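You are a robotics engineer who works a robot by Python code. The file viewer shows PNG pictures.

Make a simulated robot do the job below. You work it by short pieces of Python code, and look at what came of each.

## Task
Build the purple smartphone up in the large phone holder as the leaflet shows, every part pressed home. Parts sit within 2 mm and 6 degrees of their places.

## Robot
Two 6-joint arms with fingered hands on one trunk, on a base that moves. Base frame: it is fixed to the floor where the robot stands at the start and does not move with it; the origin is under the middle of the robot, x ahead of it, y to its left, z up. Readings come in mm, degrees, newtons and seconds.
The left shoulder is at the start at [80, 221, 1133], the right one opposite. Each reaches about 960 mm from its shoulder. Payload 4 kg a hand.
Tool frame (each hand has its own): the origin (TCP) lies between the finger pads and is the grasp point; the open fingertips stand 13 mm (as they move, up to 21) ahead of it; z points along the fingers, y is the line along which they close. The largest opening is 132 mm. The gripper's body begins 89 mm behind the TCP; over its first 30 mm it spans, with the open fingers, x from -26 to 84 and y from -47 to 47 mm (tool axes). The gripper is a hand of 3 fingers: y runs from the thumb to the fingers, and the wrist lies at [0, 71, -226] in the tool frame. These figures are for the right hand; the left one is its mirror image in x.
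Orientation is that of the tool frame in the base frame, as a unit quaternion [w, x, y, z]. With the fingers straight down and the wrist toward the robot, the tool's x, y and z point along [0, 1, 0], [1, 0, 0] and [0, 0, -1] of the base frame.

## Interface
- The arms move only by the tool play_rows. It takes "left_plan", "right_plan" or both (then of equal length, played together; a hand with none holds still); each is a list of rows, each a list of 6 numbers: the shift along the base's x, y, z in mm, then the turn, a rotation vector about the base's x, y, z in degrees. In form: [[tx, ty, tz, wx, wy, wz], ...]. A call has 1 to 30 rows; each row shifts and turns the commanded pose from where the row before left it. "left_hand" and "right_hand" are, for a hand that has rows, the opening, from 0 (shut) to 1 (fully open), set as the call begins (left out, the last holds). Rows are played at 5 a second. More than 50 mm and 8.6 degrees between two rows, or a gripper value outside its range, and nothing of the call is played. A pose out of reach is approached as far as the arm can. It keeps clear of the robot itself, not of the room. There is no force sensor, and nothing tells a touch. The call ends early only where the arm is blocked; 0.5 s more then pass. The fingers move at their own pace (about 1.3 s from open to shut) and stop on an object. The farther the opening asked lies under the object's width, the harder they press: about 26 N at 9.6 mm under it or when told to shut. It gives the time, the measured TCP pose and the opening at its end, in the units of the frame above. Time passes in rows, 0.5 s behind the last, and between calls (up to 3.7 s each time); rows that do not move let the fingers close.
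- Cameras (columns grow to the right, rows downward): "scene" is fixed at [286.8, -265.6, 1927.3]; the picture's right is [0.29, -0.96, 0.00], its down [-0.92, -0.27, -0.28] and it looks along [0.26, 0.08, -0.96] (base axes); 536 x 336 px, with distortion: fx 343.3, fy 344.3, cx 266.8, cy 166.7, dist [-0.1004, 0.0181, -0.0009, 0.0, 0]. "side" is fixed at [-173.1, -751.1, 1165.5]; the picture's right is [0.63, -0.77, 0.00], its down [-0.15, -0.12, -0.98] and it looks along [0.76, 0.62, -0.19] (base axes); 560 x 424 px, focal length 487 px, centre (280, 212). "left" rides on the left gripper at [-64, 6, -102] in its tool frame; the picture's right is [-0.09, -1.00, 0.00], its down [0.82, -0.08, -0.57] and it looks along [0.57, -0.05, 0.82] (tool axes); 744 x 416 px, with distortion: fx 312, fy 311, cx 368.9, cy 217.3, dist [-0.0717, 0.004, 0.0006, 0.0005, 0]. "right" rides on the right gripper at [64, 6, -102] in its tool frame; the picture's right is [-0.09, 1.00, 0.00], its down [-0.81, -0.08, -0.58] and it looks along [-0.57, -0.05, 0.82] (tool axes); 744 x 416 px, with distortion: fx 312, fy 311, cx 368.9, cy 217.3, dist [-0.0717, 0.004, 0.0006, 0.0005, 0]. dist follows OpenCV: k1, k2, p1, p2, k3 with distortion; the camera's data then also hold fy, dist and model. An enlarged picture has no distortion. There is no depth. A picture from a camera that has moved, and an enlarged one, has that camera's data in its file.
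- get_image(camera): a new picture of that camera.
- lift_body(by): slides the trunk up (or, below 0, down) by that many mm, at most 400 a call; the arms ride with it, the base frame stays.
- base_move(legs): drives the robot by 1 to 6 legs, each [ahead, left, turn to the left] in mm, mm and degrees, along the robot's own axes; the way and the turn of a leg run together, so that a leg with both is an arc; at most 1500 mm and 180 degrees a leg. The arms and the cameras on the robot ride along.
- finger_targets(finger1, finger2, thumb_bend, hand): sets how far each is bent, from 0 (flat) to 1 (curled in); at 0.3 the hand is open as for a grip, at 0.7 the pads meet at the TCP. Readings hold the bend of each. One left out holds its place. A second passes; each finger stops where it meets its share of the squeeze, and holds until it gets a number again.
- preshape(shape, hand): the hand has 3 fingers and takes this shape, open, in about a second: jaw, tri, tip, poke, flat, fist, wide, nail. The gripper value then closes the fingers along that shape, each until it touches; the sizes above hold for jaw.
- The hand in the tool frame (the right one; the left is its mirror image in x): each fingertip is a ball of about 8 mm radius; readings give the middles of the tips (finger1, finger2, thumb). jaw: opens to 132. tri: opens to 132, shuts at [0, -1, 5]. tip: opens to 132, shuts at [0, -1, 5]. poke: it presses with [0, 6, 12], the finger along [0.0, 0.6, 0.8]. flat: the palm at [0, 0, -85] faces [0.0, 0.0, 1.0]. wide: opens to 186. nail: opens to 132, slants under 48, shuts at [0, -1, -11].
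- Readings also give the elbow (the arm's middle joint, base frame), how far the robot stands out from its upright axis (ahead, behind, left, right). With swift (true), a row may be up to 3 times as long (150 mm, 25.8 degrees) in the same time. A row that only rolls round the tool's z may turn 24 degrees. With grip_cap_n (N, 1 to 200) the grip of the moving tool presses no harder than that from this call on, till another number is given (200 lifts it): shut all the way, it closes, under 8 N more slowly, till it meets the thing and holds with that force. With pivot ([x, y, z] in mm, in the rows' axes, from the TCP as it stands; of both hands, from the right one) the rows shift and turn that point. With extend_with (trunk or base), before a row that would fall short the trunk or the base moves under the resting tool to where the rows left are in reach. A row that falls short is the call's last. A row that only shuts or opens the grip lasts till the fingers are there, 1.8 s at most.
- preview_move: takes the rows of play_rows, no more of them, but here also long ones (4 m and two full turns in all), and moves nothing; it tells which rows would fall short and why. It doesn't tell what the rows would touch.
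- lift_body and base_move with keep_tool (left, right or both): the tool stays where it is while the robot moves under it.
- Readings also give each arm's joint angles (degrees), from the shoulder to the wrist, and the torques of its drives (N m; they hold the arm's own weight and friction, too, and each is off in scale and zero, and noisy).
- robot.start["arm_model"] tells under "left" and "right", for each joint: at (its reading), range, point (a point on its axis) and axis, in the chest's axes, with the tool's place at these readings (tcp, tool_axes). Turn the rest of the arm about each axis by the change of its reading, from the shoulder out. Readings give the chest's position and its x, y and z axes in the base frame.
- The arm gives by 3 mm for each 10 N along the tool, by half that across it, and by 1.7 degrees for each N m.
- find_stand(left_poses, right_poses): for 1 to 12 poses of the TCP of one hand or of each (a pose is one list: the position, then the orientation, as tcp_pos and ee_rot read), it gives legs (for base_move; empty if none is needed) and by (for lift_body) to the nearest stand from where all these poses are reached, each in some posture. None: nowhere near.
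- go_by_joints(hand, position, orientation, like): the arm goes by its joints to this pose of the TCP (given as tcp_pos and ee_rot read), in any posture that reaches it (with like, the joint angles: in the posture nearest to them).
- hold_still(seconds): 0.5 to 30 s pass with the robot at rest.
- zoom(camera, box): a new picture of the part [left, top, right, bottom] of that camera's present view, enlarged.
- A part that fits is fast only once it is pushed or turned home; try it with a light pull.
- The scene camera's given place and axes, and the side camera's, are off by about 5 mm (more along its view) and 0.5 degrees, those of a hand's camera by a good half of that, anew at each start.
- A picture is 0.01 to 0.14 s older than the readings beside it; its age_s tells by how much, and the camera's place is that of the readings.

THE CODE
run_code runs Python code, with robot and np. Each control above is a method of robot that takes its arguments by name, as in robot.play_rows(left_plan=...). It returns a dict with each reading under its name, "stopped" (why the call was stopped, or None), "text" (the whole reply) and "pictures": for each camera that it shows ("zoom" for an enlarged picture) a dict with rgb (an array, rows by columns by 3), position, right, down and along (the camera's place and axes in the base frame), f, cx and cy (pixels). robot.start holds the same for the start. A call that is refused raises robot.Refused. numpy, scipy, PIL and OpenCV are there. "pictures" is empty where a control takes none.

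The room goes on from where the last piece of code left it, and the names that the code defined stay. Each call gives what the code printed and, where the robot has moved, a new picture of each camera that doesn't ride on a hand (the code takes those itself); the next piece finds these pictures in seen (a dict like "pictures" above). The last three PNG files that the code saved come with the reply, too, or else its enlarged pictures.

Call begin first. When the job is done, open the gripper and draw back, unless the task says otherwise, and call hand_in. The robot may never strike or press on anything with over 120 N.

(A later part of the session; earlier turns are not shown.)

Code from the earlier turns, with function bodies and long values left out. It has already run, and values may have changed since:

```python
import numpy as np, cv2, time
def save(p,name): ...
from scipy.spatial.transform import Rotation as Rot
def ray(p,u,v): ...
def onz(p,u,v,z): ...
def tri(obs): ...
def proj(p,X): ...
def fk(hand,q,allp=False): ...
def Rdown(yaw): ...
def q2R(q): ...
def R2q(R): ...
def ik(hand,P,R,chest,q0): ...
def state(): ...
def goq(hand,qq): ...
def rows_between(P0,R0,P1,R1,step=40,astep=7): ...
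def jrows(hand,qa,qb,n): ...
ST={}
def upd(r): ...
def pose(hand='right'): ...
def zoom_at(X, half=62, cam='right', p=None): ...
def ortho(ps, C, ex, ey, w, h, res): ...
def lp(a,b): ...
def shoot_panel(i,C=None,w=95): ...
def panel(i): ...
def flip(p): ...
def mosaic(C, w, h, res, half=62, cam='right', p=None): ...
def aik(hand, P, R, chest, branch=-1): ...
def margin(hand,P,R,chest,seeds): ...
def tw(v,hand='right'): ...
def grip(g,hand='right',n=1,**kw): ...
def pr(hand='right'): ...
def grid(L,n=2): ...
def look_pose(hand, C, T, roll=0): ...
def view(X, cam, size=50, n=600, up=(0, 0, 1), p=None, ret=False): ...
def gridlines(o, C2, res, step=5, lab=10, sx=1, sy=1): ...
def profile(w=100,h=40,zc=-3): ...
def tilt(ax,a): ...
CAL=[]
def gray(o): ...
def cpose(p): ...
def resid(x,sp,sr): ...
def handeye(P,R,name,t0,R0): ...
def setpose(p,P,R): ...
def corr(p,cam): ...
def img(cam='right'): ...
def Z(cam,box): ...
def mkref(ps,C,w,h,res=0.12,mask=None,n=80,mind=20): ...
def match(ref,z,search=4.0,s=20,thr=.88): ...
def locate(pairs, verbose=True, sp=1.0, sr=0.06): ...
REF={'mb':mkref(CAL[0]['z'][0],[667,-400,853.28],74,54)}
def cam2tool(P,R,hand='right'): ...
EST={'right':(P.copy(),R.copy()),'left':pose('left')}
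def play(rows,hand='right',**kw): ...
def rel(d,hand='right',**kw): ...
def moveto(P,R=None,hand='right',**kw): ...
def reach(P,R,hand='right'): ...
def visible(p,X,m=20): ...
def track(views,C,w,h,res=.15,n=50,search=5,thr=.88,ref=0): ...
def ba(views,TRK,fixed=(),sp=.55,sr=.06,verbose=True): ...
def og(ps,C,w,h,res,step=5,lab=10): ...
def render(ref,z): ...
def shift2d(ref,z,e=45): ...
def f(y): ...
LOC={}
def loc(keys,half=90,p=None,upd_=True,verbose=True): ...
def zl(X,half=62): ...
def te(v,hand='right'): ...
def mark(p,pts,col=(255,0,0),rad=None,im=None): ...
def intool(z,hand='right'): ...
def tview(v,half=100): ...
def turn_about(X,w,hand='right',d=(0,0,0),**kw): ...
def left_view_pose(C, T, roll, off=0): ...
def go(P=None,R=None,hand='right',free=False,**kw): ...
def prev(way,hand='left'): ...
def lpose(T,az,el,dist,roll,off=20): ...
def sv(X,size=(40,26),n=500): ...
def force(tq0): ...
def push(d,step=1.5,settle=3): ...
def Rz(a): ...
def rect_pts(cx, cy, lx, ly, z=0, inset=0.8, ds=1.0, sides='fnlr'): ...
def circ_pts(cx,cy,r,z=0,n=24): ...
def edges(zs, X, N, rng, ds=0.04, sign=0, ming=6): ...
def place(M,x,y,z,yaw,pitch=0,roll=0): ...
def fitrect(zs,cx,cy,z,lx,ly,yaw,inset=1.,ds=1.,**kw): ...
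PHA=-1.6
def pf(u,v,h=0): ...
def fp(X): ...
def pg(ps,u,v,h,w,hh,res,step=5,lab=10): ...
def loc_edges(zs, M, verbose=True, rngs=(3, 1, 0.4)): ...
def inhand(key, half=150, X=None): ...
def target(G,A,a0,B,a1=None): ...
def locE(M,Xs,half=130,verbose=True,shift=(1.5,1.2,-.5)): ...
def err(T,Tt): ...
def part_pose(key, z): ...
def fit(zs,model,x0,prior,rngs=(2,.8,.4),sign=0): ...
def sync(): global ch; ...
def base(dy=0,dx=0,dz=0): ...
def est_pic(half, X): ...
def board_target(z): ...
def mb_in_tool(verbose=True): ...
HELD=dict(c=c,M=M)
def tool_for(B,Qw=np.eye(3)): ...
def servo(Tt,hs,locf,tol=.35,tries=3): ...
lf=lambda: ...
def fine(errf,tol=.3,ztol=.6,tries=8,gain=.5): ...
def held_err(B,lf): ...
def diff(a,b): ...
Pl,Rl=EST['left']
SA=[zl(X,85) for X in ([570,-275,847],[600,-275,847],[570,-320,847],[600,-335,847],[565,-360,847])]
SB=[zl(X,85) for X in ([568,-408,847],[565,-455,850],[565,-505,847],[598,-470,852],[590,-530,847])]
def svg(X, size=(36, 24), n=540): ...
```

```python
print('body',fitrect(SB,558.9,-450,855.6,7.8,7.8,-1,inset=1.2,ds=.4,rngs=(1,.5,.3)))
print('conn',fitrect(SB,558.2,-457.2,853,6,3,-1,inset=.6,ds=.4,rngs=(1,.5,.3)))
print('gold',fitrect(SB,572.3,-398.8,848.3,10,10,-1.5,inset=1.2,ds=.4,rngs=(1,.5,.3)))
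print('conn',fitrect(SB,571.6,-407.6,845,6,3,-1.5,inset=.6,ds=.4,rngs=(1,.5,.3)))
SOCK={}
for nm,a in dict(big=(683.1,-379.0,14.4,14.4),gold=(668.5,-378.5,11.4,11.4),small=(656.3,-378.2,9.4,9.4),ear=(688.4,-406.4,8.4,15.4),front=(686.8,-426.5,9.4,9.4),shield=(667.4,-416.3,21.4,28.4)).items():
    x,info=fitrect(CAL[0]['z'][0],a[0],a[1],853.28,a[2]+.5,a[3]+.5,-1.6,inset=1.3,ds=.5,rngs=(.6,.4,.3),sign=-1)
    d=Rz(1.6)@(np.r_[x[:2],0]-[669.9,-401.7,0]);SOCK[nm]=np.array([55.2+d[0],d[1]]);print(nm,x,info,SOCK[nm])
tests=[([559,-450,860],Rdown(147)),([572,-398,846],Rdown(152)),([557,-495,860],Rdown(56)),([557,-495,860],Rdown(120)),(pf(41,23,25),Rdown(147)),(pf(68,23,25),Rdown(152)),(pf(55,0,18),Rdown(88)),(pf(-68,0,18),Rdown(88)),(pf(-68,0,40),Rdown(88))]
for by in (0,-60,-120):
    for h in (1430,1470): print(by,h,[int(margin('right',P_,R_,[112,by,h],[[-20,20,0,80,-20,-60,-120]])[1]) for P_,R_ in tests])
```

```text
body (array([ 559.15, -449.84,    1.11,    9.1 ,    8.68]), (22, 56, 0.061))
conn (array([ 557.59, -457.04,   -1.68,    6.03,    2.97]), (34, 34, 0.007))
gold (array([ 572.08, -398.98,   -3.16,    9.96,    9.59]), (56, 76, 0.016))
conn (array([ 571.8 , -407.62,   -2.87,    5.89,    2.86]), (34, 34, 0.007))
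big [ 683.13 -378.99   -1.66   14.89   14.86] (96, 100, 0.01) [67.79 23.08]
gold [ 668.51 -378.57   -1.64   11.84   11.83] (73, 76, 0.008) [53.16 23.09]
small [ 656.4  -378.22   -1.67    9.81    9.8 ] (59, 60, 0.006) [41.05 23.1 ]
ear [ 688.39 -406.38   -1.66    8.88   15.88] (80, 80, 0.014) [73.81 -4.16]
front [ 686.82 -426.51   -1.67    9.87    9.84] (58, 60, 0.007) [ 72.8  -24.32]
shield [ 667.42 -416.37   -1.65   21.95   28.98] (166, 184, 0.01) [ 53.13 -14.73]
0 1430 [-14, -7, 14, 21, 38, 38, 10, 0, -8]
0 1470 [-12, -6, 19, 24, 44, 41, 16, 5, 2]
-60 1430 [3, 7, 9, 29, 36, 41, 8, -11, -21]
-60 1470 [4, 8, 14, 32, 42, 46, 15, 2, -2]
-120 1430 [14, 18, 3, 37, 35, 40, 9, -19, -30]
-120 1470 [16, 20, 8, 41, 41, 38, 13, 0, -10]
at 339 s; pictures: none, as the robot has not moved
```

```python
def samples(part,camrel,ds=.4):
    out=[]
    for b in part.get('boxes',[]):
        cx,cy,lx,ly,z0,z1,ins,sides=b;M=rect_pts(cx,cy,lx,ly,z1,ins,max(ds,max(lx,ly)/30),sides)
        M[((camrel-M[:,:3])*M[:,3:]).sum(1)>0,2]=z0;out.append(M)
    for cx,cy,r,z in part.get('circles',[]): out.append(circ_pts(cx,cy,r,z,n=int(max(10,min(40,r*8)))))
    return np.vstack(out)
def hidden(X,cam,T=None,m=.8):
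    P,R=T if T is not None else EST['right'];h=np.zeros(len(X),bool);d=X-cam;L=np.linalg.norm(d,axis=1);d=d/L[:,None]
    nail=ST['right_shape']=='nail'
    for v,r,dirn in zip(ST['right_fingertips'],(8,8,9),([0,.95,-.3] if nail else [0,.72,-.7],)*2+([0,-.75,-.65] if nail else [0,-.5,-.86],)):
        for s in np.arange(0,45,4):
            c=P+R@(np.array(v)+s*np.array(dirn))-cam;t=d@c;h|=(np.linalg.norm(c-d*t[:,None],axis=1)<r+m+(1 if s>15 else 0))&(t<L+2)
    return h
def fitpart(zs,part,x0,prior=(3,3,.01,10,.01,.01),rngs=(1.6,.8,.4,.3),T=None,mask=True,name=None,size=26):
    # x=(x,y,z,yaw,pitch,roll)
    if isinstance(zs,dict): zs=[zs]
    x0=np.r_[x0,0,0][:6].astype(float);cam=np.array(zs[0]['position']);x=x0
    M=samples(part,Rz(-x0[3])@(cam-x0[:3]))
    if mask: M=M[~hidden(place(M,*x0)[:,:3],cam,T)]
    x,info=fit(zs,lambda y:place(M,*y),x0,prior,rngs)
    if name is not None:
        res=size/600;C=np.r_[x[:2],x[2]+part.get('h',0)/2];d=C-cam;d/=np.linalg.norm(d);ex=np.cross(d,[0,0,1.]);ex/=np.linalg.norm(ex);ey=np.cross(d,ex)
        o=ortho(zs,C,ex,ey,size,size*.75,res);vp=dict(rgb=o,position=cam,right=ex,down=ey,along=d,f=np.linalg.norm(C-cam)/res,cx=o.shape[1]/2,cy=o.shape[0]/2)
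        for u,v in proj(vp,place(M,*x)[:,:3]): cv2.circle(o,(int(u),int(v)),1,(255,0,0),-1)
        LOC['fitimg']=o
        if name: save(o,name)
    print('fit',x,info);return x
def campart(s,h): return dict(h=h,boxes=[(0,0,s,s,0,h,1.3,'fnl'),(0,-s/2-3.5,6,2.95,.65,.65,.5,'fnr'),(0,-s/2-1,4.4,2,.2,.2,.3,'fn')])
PARTS={'small':campart(8,3.3),'gold':campart(10,4.0),'big':campart(13,4.2)}
base(dy=-110)
def pinch_pose(C,axis_deg,dist,finger=1,zc=4.65):
    # thumb->finger line along axis_deg (world), ball centres dist apart, their middle at C
    a=np.degrees(np.arcsin(12/dist));R=Rdown(axis_deg-a*finger);return np.array(C,float)-R@[6*finger,0,zc],R
Pp,Rp=pinch_pose([557.3,-449.3,854.4],178.4,22.6);print(Pp,reach(Pp,Rp))
go([600,-460,915],Rdown(120));go(Pp+[0,0,35],Rp);loc(['gb'],half=120)
xs=fitpart(zl([557,-451,854],62),PARTS['small'],[557.3,-449.3,852.3,-1.6],name='a.png')
```

```text
None [110.1, -107.7, -0.2]
chest [ 113.3 -109.2 1466.8]
[ 560.63 -444.31  859.05] (np.float64(15.888499962379882), array([  13.49,   -9.56,    0.  ,  104.71,  -15.23,  -57.98, -156.11]))
loc n 13 [-0.65  0.34  0.41  0.05  0.01 -0.17] res 0.02
tool [ 558.66 -445.6   894.65] [ 0.03 -0.11 56.07] est-vis [ 1.63  1.45 -0.8 ]
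fit [ 557.91 -448.95  852.3    -1.     -0.     -0.  ] (52, 73, 0.046)
at 346 s; pictures: scene, side, a.png
```

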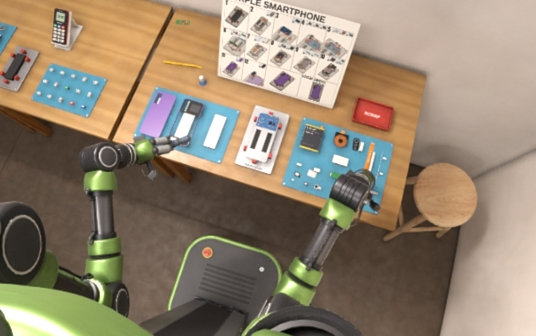

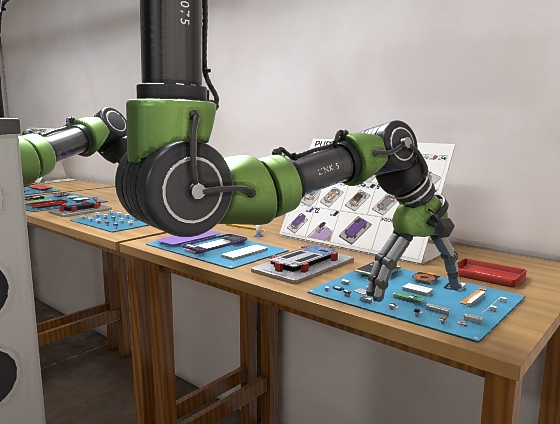

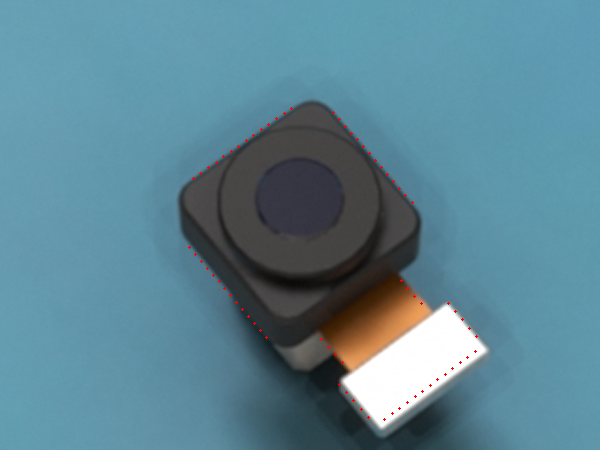

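```python
def campart(s,h): return dict(h=h,boxes=[(0,0,s,s,0,h,1.3,'fnl'),(0,-s/2-3.7,6,3.0,.6,.6,.5,'fnr'),(0,-s/2-1,4.6,2,.2,.2,.3,'fn')])
PARTS={'small':campart(8,3.1),'gold':campart(10,3.8),'big':campart(13,4.2)}
xs=fitpart(zl([557,-451,854],62),PARTS['small'],xs)
Pp,Rp=pinch_pose([xs[0],xs[1],854.5],178.4,23)
grip(.09,grip_cap_n=3);pr();go(Pp+[0,0,15],Rp,step=8)
def remeasure(key,x,**kw):
    z=est_pic(62,np.r_[x[:2],x[2]+2]);return fitpart(z,PARTS[key],x,**kw)
xs=remeasure('small',xs,name='');A=[LOC['fitimg']]
Pp,Rp=pinch_pose([xs[0],xs[1],854.5],178.4,23);tq=ST['right_joint torques'];go(Pp+[0,0,.5],Rp,step=3);print(force(tq))
xs=remeasure('small',xs,name='');A.append(LOC['fitimg']);print('off',pinch_pose([xs[0],xs[1],854.5],178.4,23)[0]-EST['right'][0]);pr()
save(grid(A),'a.png');save(sv([557,-449,853],(60,36),800),'b.png')
```

```text
fit [ 557.96 -448.92  852.3    -1.12   -0.      0.  ] (67, 75, 0.037)
[559.6, -444.2, 893.7] 13.9 jaw [0.67, 0.67, 0.66] [[11.8, 12.3, 5.2], [-12.3, 12.5, 4.9], [0.2, -12.8, 3.1]]
fit [ 557.36 -448.92  852.3    -1.4    -0.      0.  ] (66, 75, 0.024)
0.5650230334927492
fit [ 557.5  -448.29  852.3    -0.97   -0.      0.  ] (70, 75, 0.022)
off [ 0.15  0.63 -0.5 ]
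[561.4, -443.5, 858.7] 11.3 jaw [0.66, 0.66, 0.66] [[11.6, 14.0, 5.0], [-12.2, 14.5, 4.9], [-0.8, -14.8, 4.5]]
at 352 s; pictures: scene, side, a.png, b.png
```

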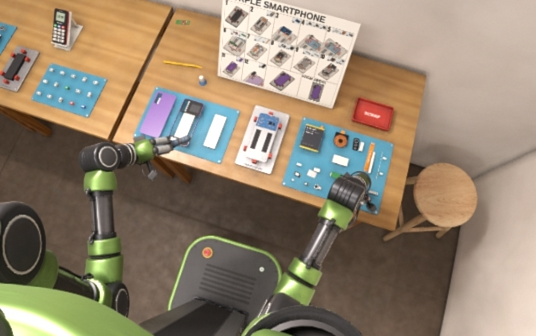

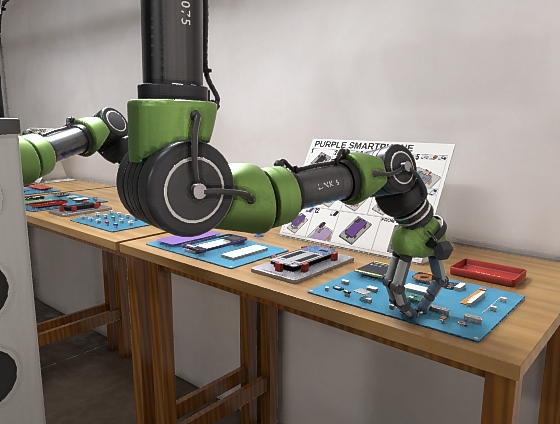

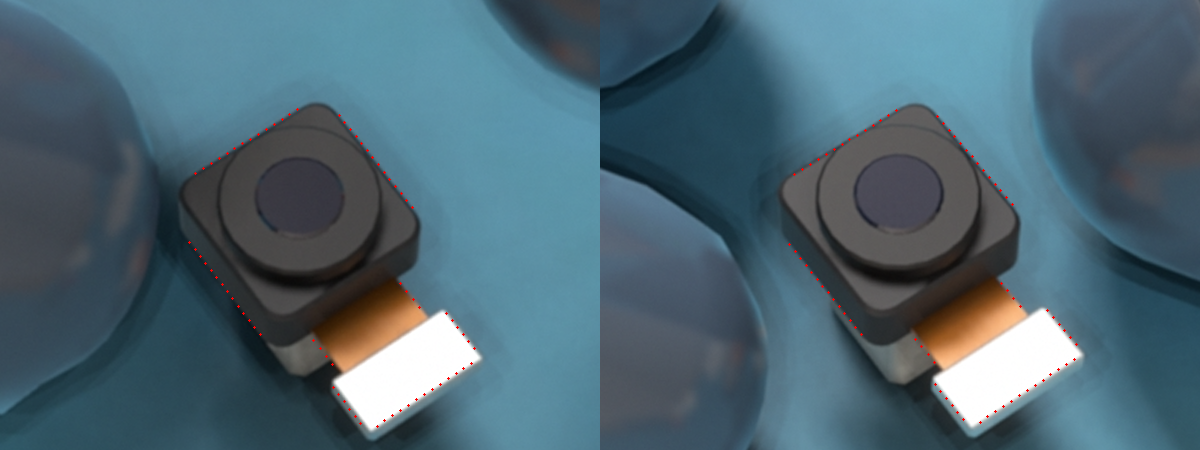

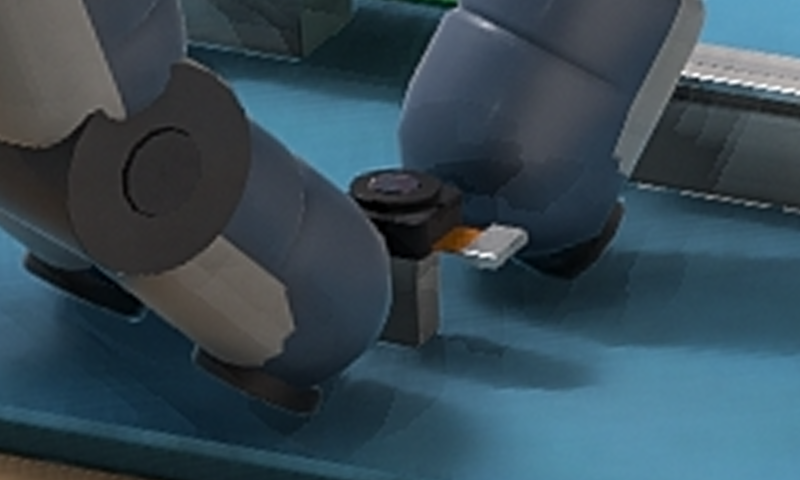

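```python
rel([.15,.5,-.9]);print(force(tq));xs=remeasure('small',xs)
grip(.012,grip_cap_n=3,n=1);grip(.012,n=3);pr();xg=remeasure('small',xs,name='');A=[LOC['fitimg']];B=[sv([557,-449,855],(45,30),600)]
def hold_from(x):
    P,R=EST['right'];Q=Rz(x[3])@Rot.from_rotvec([x[5],x[4],0],degrees=True).as_matrix();HELD.update(c=R.T@(x[:3]-P),M=R.T@Q);print('in tool',HELD['c'])
def held_x():
    P,R=EST['right'];Q=R@HELD['M'];yaw=np.degrees(np.arctan2(Q[1,0],Q[0,0]));w=Rot.from_matrix(Rz(-yaw)@Q).as_rotvec(degrees=True)
    return np.r_[P+R@HELD['c'],yaw,w[1],w[0]]
def check_held(key,prior=(1,1,.01,5,.01,.01),**kw):
    z=est_pic(62,te(HELD['c']));x=fitpart(z,PARTS[key],held_x(),prior=prior,**kw);hold_from(x);return x
hold_from(xg)
rel([0,0,6],step=2);pr();check_held('small',name='');A.append(LOC['fitimg']);B.append(sv([557,-449,858],(45,30),600))
save(np.vstack([grid(A),grid(B)]),'a.png')
```

```text
3.8882318401398117
fit [ 557.66 -448.51  852.3    -1.25   -0.      0.  ] (68, 75, 0.034)
[561.9, -442.7, 859.4] 0.1 jaw [0.69, 0.72, 0.7] [[11.1, 8.7, 6.7], [-11.4, 4.1, 4.4], [-0.5, -8.6, 4.1]]
fit [ 557.31 -448.68  852.3     1.29   -0.      0.  ] (31, 45, 0.043)
in tool [6.32 0.01 6.46]
[562.6, -443.7, 863.8] 0.1 jaw [0.69, 0.72, 0.7] [[11.1, 8.7, 6.7], [-11.4, 4.1, 4.4], [-0.5, -8.6, 4.1]]
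fit [ 557.13 -448.61  858.28    1.03   -0.11    0.1 ] (32, 45, 0.035)
in tool [6.37 0.21 6.46]
at 356 s; pictures: scene, side, a.png
```

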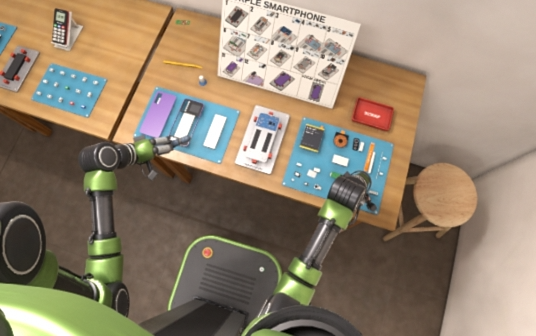

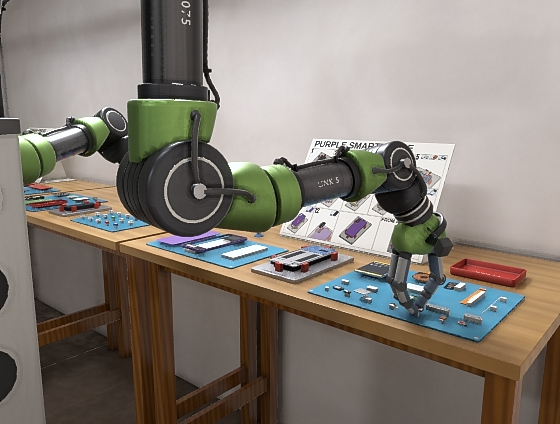

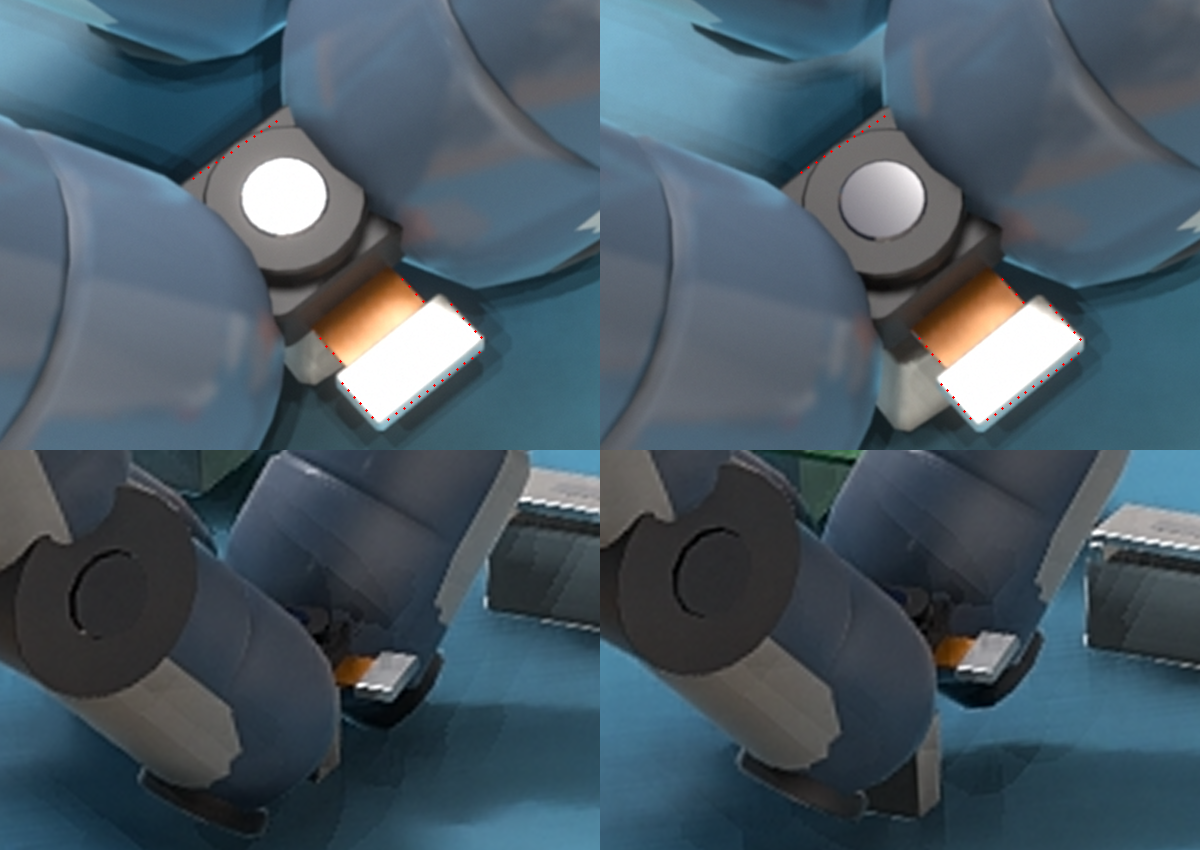

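```python
REF['mbp']=dict(REF['mb']);REF['mbp']['C']=REF['mb']['C']+pf(55.2,0,1)-[669.9,-401.7,853.28]
def lb(X=None,half=130,verbose=False,key='mbp'):
    z=est_pic(half,REF[key]['C'] if X is None else X);P,R=locate([(REF[key],z)],verbose);LOC.update(cam=(P,R),z=[setpose(z,P,R)]);EST['right']=cam2tool(P,R);return EST['right']
def flat_tool_for(B,yaw=None): return tool_for(B,Rz(PHA if yaw is None else yaw))
rel([0,0,32],step=8);Bs=pf(*SOCK['small'],1)
Pt,Rt_=flat_tool_for(Bs);go(Pt+[0,0,26],Rt_,step=15);pr();lb(verbose=True);check_held('small',name='a.png');save(flip(img()),'b.png')
```

```text
[720.6, -108.2, 898.6] 0.1 jaw [0.69, 0.72, 0.7] [[11.1, 8.7, 6.7], [-11.4, 4.1, 4.4], [-0.5, -8.6, 4.1]]
loc n 47 [ 1.46  0.4  -0.61  0.02 -0.04 -0.22] res 0.017
fit [ 716.49 -112.93  892.29    0.61   -0.24    0.15] (43, 44, 0.027)
in tool [6.41 0.62 6.46]
at 364 s; pictures: scene, side, a.png, b.png
```

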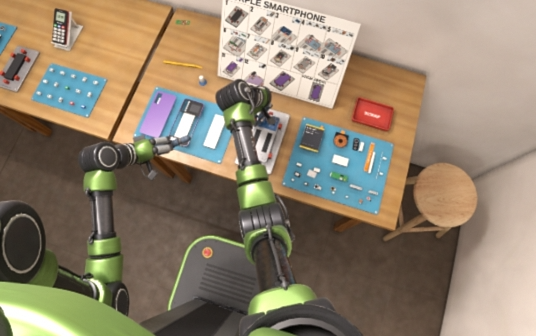

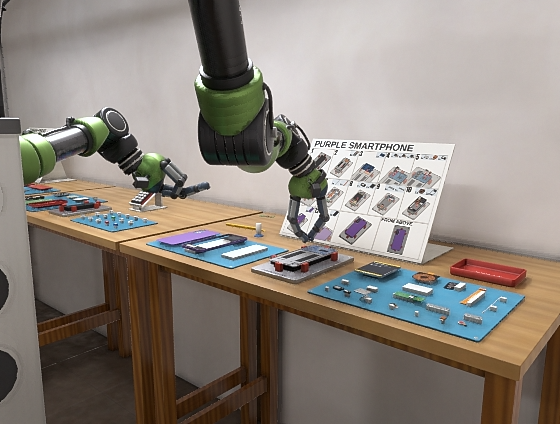

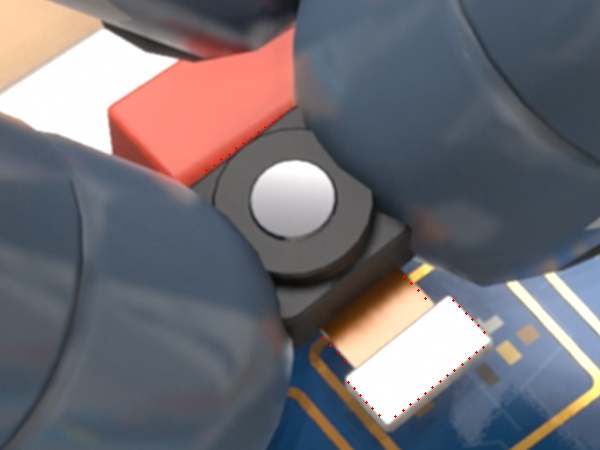

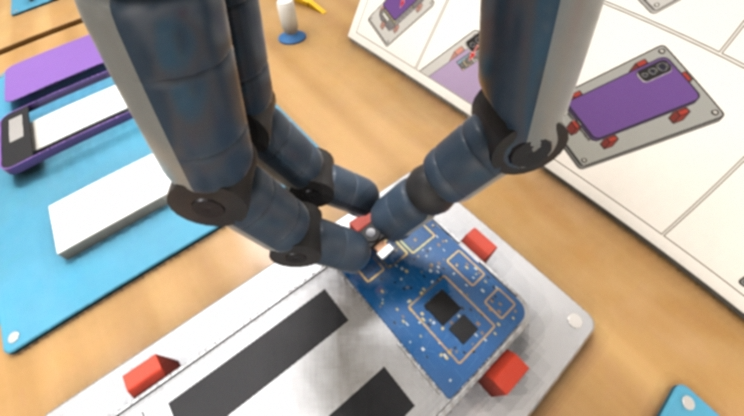

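```python
Pt,Rt_=flat_tool_for(Bs);tq=ST['right_joint torques'];go(Pt+[0,0,14],Rt_,step=4);lb();Pt,Rt_=flat_tool_for(Bs);go(Pt+[0,0,10.3],Rt_,step=2);print(force(tq));lb();x=check_held('small');print(fp(x[:3]))
ok=fine(lambda:held_err(Bs+[0,0,10.2],lb),tol=.3,ztol=.7)
B=[sv(Bs+[0,0,6],(60,36),700)]
if ok:
    grip(.07,n=4);pr();B.append(sv(Bs+[0,0,6],(60,36),700))
    rel([0,0,25],step=6,right_hand=.3);lb();x=fitpart(zl(Bs,62),PARTS['small'],np.r_[Bs,PHA],name='b.png');print(fp(x[:3]),x[3]-PHA)
save(grid(B,len(B)),'a.png')
```

```text
-0.8050011816002783
fit [ 713.96 -112.95  877.33   -1.71   -0.12    0.18] (43, 47, 0.038)
in tool [6.41 0.58 6.46]
[40.52 23.69 11.13]
  e [ 0.54 -0.63  0.08];  e [-0.75 -0.2  -0.08];  e [ 0.09 -0.37  0.44];  e [-0.14 -0.6   0.24];  e [-0.46  0.09  0.  ];  e [-0.42  0.03  0.02];  e [ 0.54 -0.03 -0.2 ];  e [ 0.54  0.   -0.2 ];
at 372 s; pictures: scene, side, a.png
```

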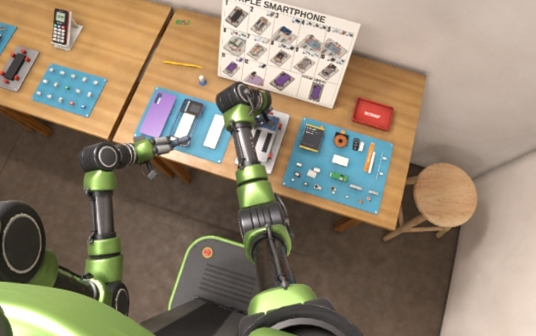

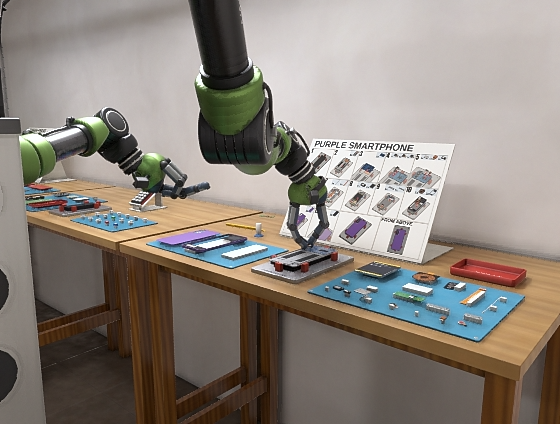

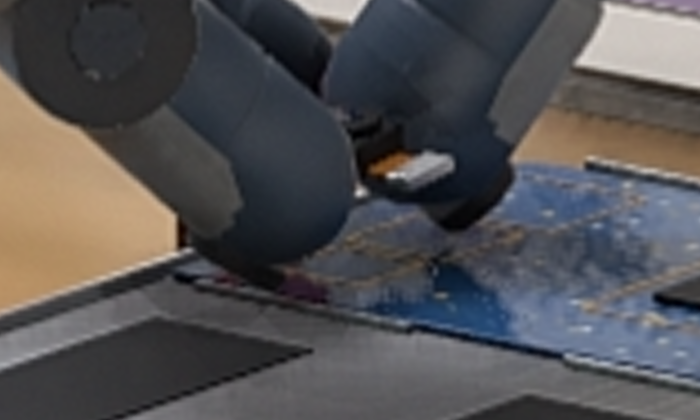

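```python
ok=fine(lambda:held_err(Bs+[0,0,9.2],lb),tol=.42,ztol=.7,gain=.6);print(force(tq))
if ok:
    grip(.07,n=4);pr();B=[sv(Bs+[0,0,6],(60,36),700)]
    rel([0,0,25],step=6);grip(.3);lb();x=fitpart(zl(Bs,62),PARTS['small'],np.r_[Bs,PHA],name='b.png');print(fp(x[:3]),x[3]-PHA)
    save(grid(B,len(B)),'a.png')
```

```text
e [ 0.54  0.01 -1.2 ];  e [-0.67  0.37 -0.54];  e [-0.02  0.19 -0.39]; ok
2.2388264726344564
[718.2, -109.1, 881.7] 8.7 jaw [0.65, 0.69, 0.67] [[12.1, 15.2, 5.5], [-12.8, 9.5, 5.1], [-0.1, -13.2, 3.9]]
fit [ 714.24 -114.02  867.2    -7.6     0.      0.  ] (32, 75, 0.096)
[40.82 22.62  1.  ] -6.004702281638625
at 378 s; pictures: scene, side, b.png, a.png
```

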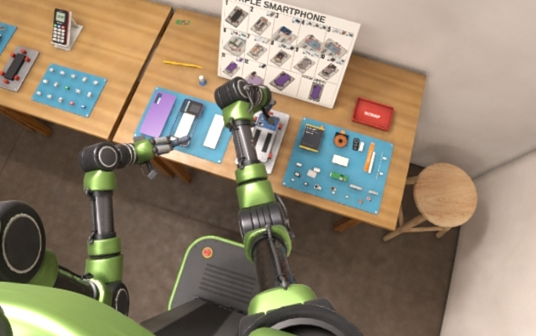

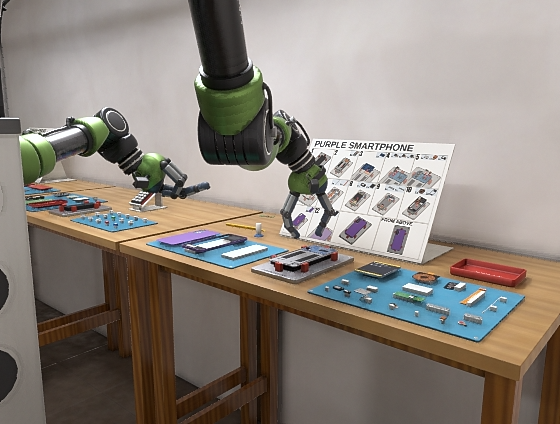

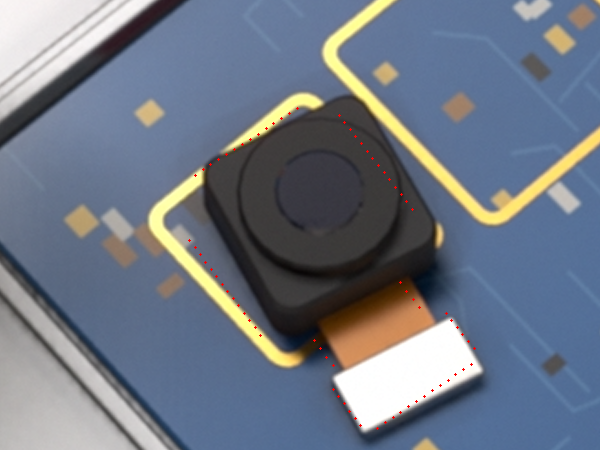

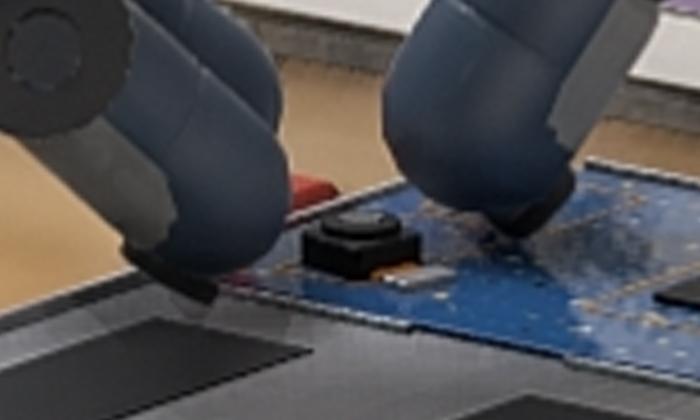

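```python
def findpart(zs,part,x0,dyaw=(-20,-10,0,10,20),dxy=(0,),**kw):
    import io,contextlib
    best=None
    for a in dyaw:
        for dx in dxy:
            for dy in dxy:
                with contextlib.redirect_stdout(io.StringIO()) as f: x=fitpart(zs,part,np.r_[x0,0,0][:6]+[dx,dy,0,a,0,0],mask=kw.get('mask',True),rngs=(2,1,.5,.3))
                sc=eval(f.getvalue().split(']')[1]);sc=sc[0]/max(sc[1],1)
                if best is None or sc>best[0]: best=(sc,x)
    return fitpart(zs,part,best[1],rngs=(.5,.3),**kw)
def report(x,B): print('off u,v',(fp(x[:3])-fp(B))[:2],'yaw',round(x[3]-PHA,1))
x=findpart(zl(Bs,62),PARTS['small'],np.r_[Bs,PHA],name='');report(x,Bs);A=[LOC['fitimg']]
THN=np.array([0,-14.6,14.3])
def press_pose(X,yaw,tl=10):
    R=Rdown(yaw)@Rot.from_euler('x',-tl,degrees=True).as_matrix();return np.array(X)-R@THN,R
top=np.r_[x[:2],Bs[2]+4.2]
Pp,Rp=press_pose(top,130);print((Rp@[0,28,0]),reach(Pp,Rp))
grip(.08,grip_cap_n=30);go(Pp+[0,0,10],Rp,step=6);lb();go(Pp+[0,0,2],Rp,step=3);lb();print(te(THN)-top)
z=zl(top,62);A.append(cv2.resize(mark(z,[te(THN),top])[::-1,::-1],(805,450)))
save(np.hstack(A),'a.png');save(sv(top,(60,36),700),'b.png')
```

```text
fit [ 715.14 -114.36  867.2   -14.64   -0.      0.  ] (67, 75, 0.019)
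off u,v [ 0.69 -0.78] yaw -13.0
[-17.72  21.12   4.86] (np.float64(31.12340342895476), array([ -26.58,   28.58,    0.  ,   61.88,  -29.26,  -83.88, -101.98]))
[0.18 0.28 1.83]
at 382 s; pictures: scene, side, a.png, b.png
```

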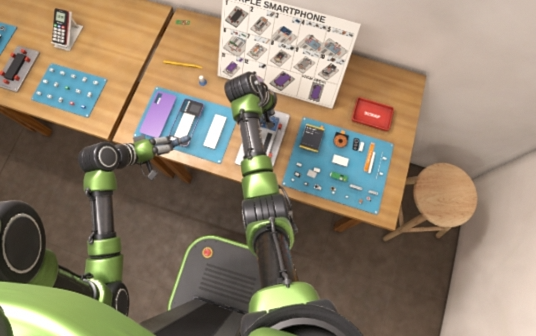

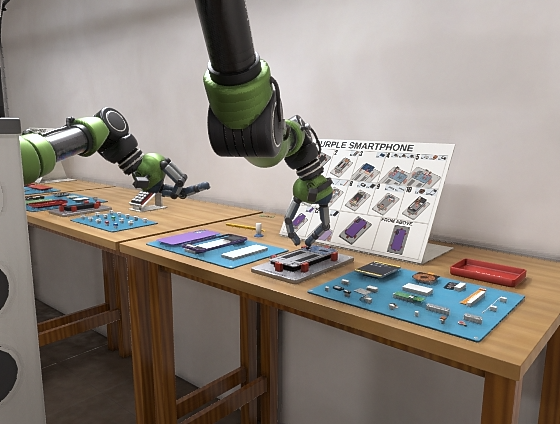

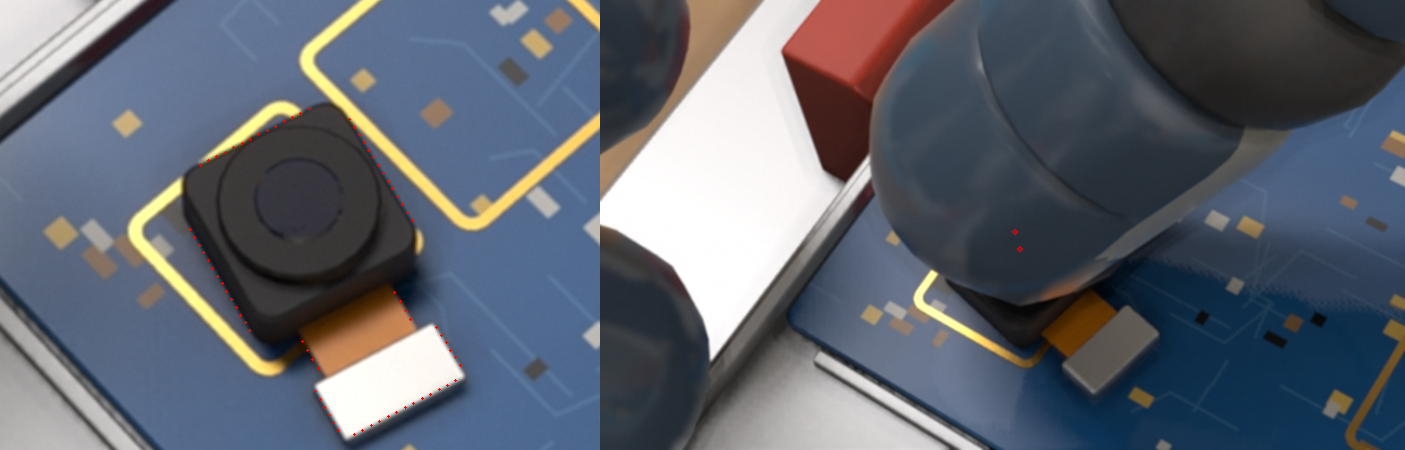

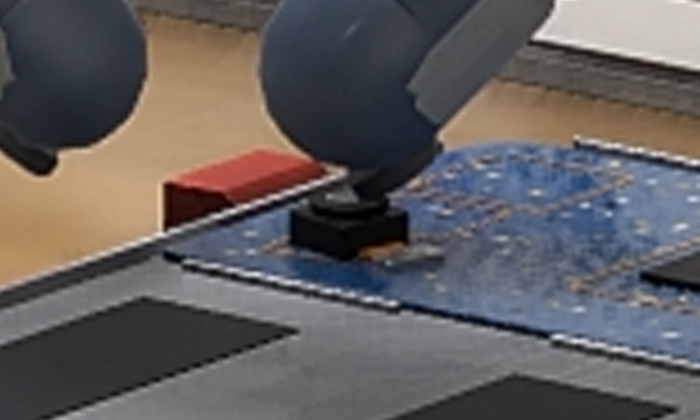

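```python
def watch(key,x,B,name=''):
    lb();x=fitpart(zl(B,62),PARTS[key],x,name=name,rngs=(1,.5,.3));report(x,B);return x
tq=ST['right_joint torques'];push([-.2,-.3,-2.3],step=1);print('F',force(tq));x=watch('small',x,Bs);print(te(THN)-top);A=[LOC['fitimg']]
turn_about(te(THN),[0,0,7],astep=1.5,blend=False);print('F',force(tq));x=watch('small',x,Bs);print(te(THN)-top);A.append(LOC['fitimg'])
save(grid(A),'a.png')
```

```text
F 1.9021809387291815
fit [ 714.48 -113.79  867.2   -15.12   -0.      0.  ] (31, 31, 0.008)
off u,v [ 0.01 -0.23] yaw -13.5
[-0.31 -0.23  0.42]
F 4.022277888639907
fit [ 714.38 -113.77  867.2   -14.19    0.      0.  ] (35, 37, 0.02)
off u,v [-0.09 -0.22] yaw -12.6
[-0.39  0.06  0.96]
at 385 s; pictures: scene, side, a.png
```

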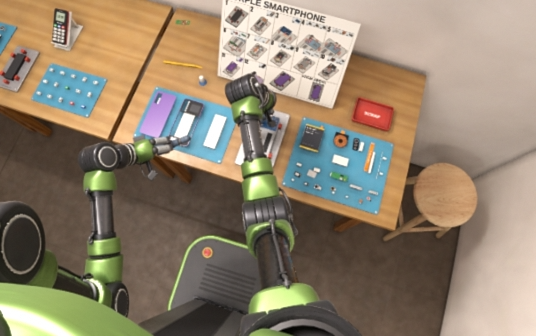

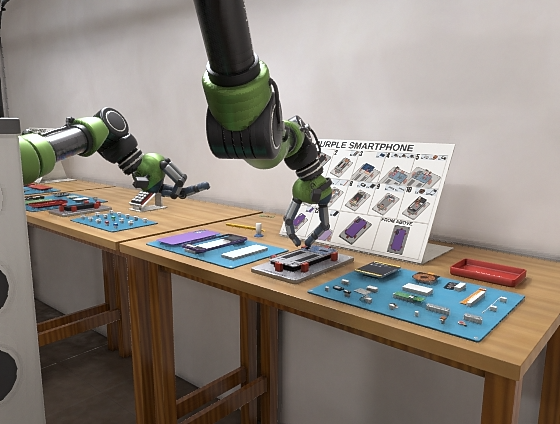

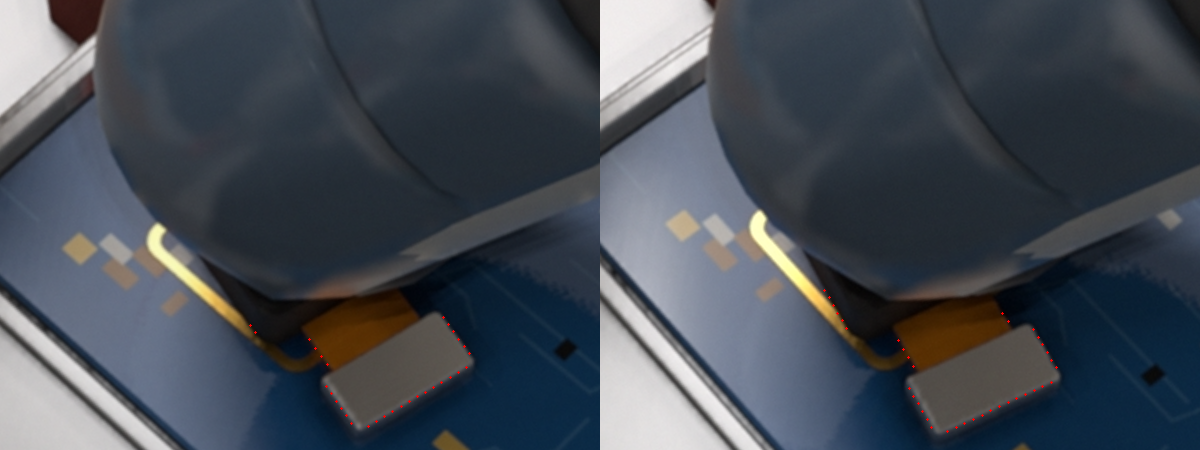

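```python
A=[]
for k in range(3):
    push([0,0,-2],step=1);print('F',round(force(tq),1));e=EST['right'];x=watch('small',x,Bs);print(te(THN)-top);A.append(LOC['fitimg'])
    if abs(x[3]-PHA)<3: break
save(grid(A,len(A)),'a.png')
```

```text
F 6.7
fit [ 714.4  -113.79  867.2   -14.55    0.      0.  ] (34, 38, 0.021)
off u,v [-0.07 -0.24] yaw -12.9
[-0.19 -0.07  0.8 ]
F 11.2
fit [ 714.38 -113.79  867.2   -14.37    0.      0.  ] (39, 43, 0.026)
off u,v [-0.09 -0.23] yaw -12.8
[-0.28  0.03  0.12]
F 14.0
fit [ 714.41 -113.81  867.2   -14.55    0.      0.  ] (34, 36, 0.03)
off u,v [-0.07 -0.25] yaw -13.0
[-0.08 -0.12  0.44]
at 389 s; pictures: scene, side, a.png
```

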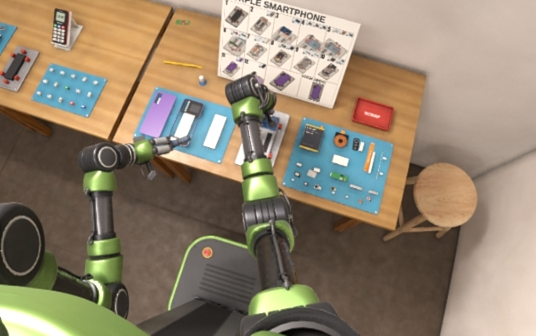

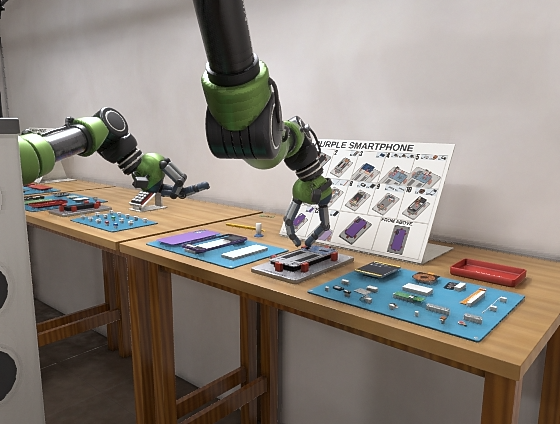

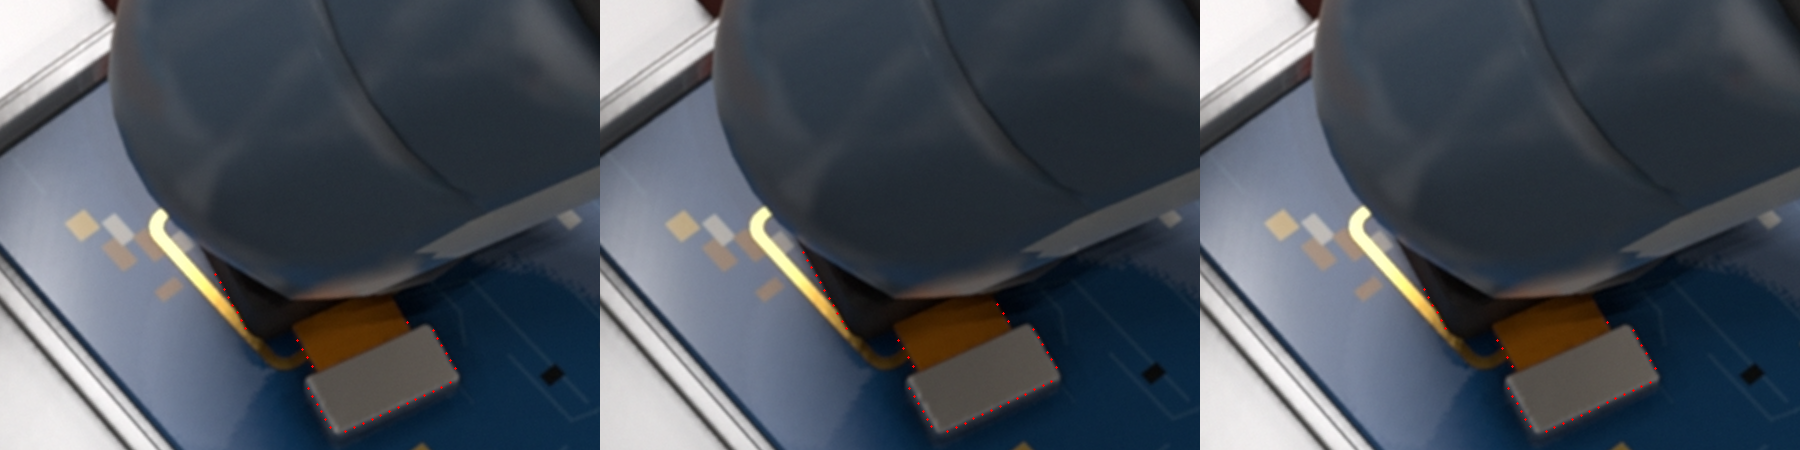

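```python
push([0,0,12],step=3);lb();rel([0,0,14],step=6,right_hand=.2);lb();x=watch('small',x,Bs)
FN2=np.array([-12,20.0,14.9]);FN1=np.array([12,20.0,14.9])
def ppt(x,v): return x[:3]+Rz(x[3])@np.array(v,float)
Xc=ppt(x,[-3,-8.2,0]);print(fp(Xc))
R=Rdown(170)@Rot.from_euler('y',-1.5,degrees=True).as_matrix();print(R@FN1-R@FN2)
go(Xc+[-3,0,8]-R@FN2,R,step=8);lb();tq=ST['right_joint torques'];go(Xc+[-3,0,-.4]-R@FN2,R,step=2);print('F',force(tq));x=watch('small',x,Bs,'a.png');print(te(FN2)-Xc)
save(sv(Xc,(60,36),700),'b.png')
```

```text
fit [ 714.39 -113.58  867.2   -14.36    0.      0.  ] (68, 75, 0.037)
off u,v [-0.09 -0.02] yaw -12.8
[36.23 15.74  1.  ]
[ -4.17 -23.63  -0.63]
F 2.2961446783857844
fit [ 714.43 -113.54  867.2   -16.27    0.      0.  ] (40, 47, 0.021)
off u,v [-0.06  0.02] yaw -14.7
[-3.3   0.92  0.36]
at 396 s; pictures: scene, side, a.png, b.png
```

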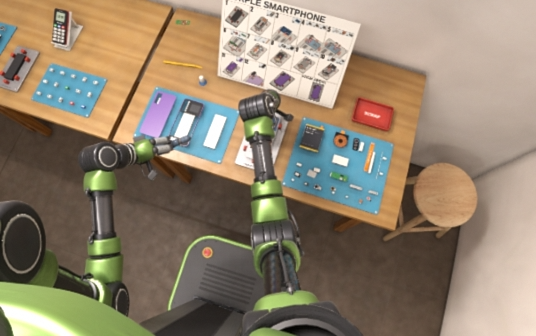

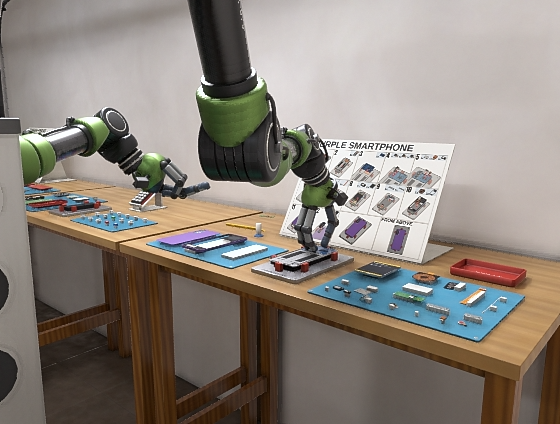

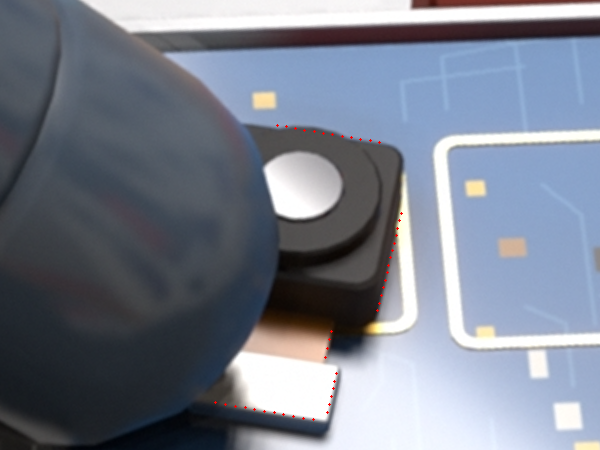

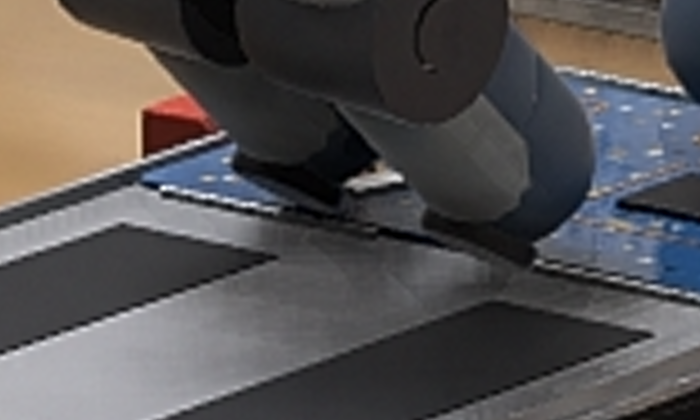

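```python
R=Rdown(170)@Rot.from_euler('y',2,degrees=True).as_matrix();print(R@FN1-R@FN2)
rel([0,0,3]);go(Xc+[-3,-.3,2]-R@FN2,R,step=2);lb();tq=ST['right_joint torques'];go(Xc+[-2.5,-.3,-.3]-R@FN2,R,step=2);print('F',force(tq))
A=[]
for k in range(6):
    x=watch('small',x,Bs);print('nail',te(FN2)-Xc);A.append(cv2.resize(LOC['fitimg'],(400,300)))
    if x[3]-PHA>-4: break
    push([1.0,0,0])
save(np.hstack(A[-4:]),'a.png')
```

```text
[ -4.17 -23.62   0.84]
F 2.609644960803672
fit [ 714.39 -113.57  867.2   -16.12    0.     -0.  ] (42, 44, 0.021)
off u,v [-0.09 -0.01] yaw -14.5
nail [-2.44 -0.29 -0.19]
fit [ 714.39 -113.55  867.2   -15.97    0.     -0.  ] (38, 41, 0.018)
off u,v [-0.1   0.01] yaw -14.4
nail [-1.95 -0.06  0.32]
fit [ 714.38 -113.56  867.2   -15.94    0.     -0.  ] (37, 40, 0.017)
off u,v [-0.1 -0. ] yaw -14.3
nail [-0.92 -0.25  0.45]
fit [ 714.4  -113.57  867.2   -16.05    0.     -0.  ] (26, 28, 0.022)
off u,v [-0.08 -0.01] yaw -14.4
nail [-0.16 -0.03 -0.06]
fit [ 714.38 -113.62  867.2   -14.4     0.     -0.  ] (14, 14, 0.005)
off u,v [-0.1  -0.06] yaw -12.8
nail [ 0.89 -0.34  0.49]
fit [ 714.37 -113.56  867.2   -15.62    0.     -0.  ] (28, 28, 0.021)
off u,v [-0.11 -0.  ] yaw -14.0
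nail [ 1.44 -0.32  0.78]
at 405 s; pictures: scene, side, a.png
```

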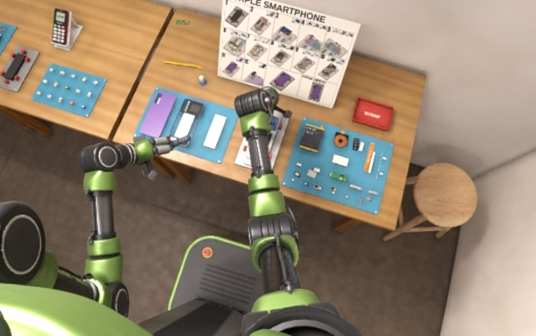

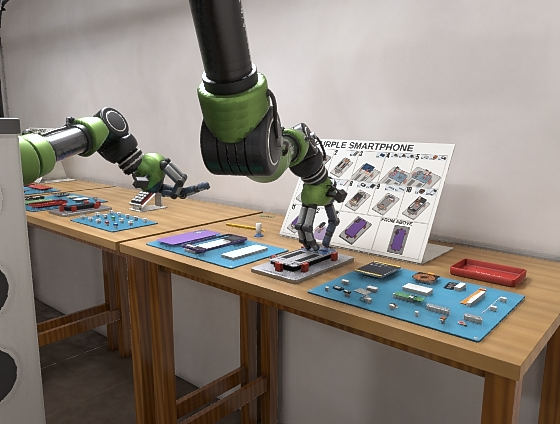

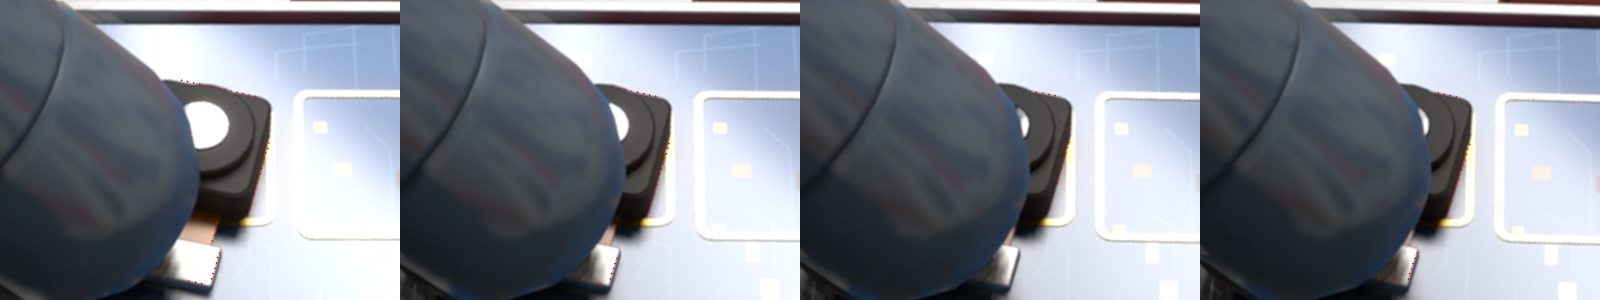

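```python
push([0,0,2.5]);push([4.5,-1.0,0]);lb();print('nail in phone',fp(te(FN2)))
A=[]
for k in range(5):
    x=watch('small',x,Bs);print('nail',fp(te(FN2)),'ball',fp(te(ST['right_fingertips'][1])));A.append(cv2.resize(LOC['fitimg'],(400,300)))
    if np.linalg.norm(x[:2]-Bs[:2])>.5 or abs(x[3]-PHA+14)>3: break
    push([0,1.0,0])
save(np.hstack(A[-4:]),'a.png');save(sv(Bs,(60,36),700),'b.png')
```

```text
nail in phone [44.53 15.55  3.41]
fit [ 713.29 -111.16  867.2    14.44    0.     -0.  ] (3, 11, 0.128)
off u,v [-1.26  2.37] yaw 16.0
nail [44.52 15.58  3.38] ball [43.45 16.7  13.05]
at 407 s; pictures: scene, side, a.png, b.png
```

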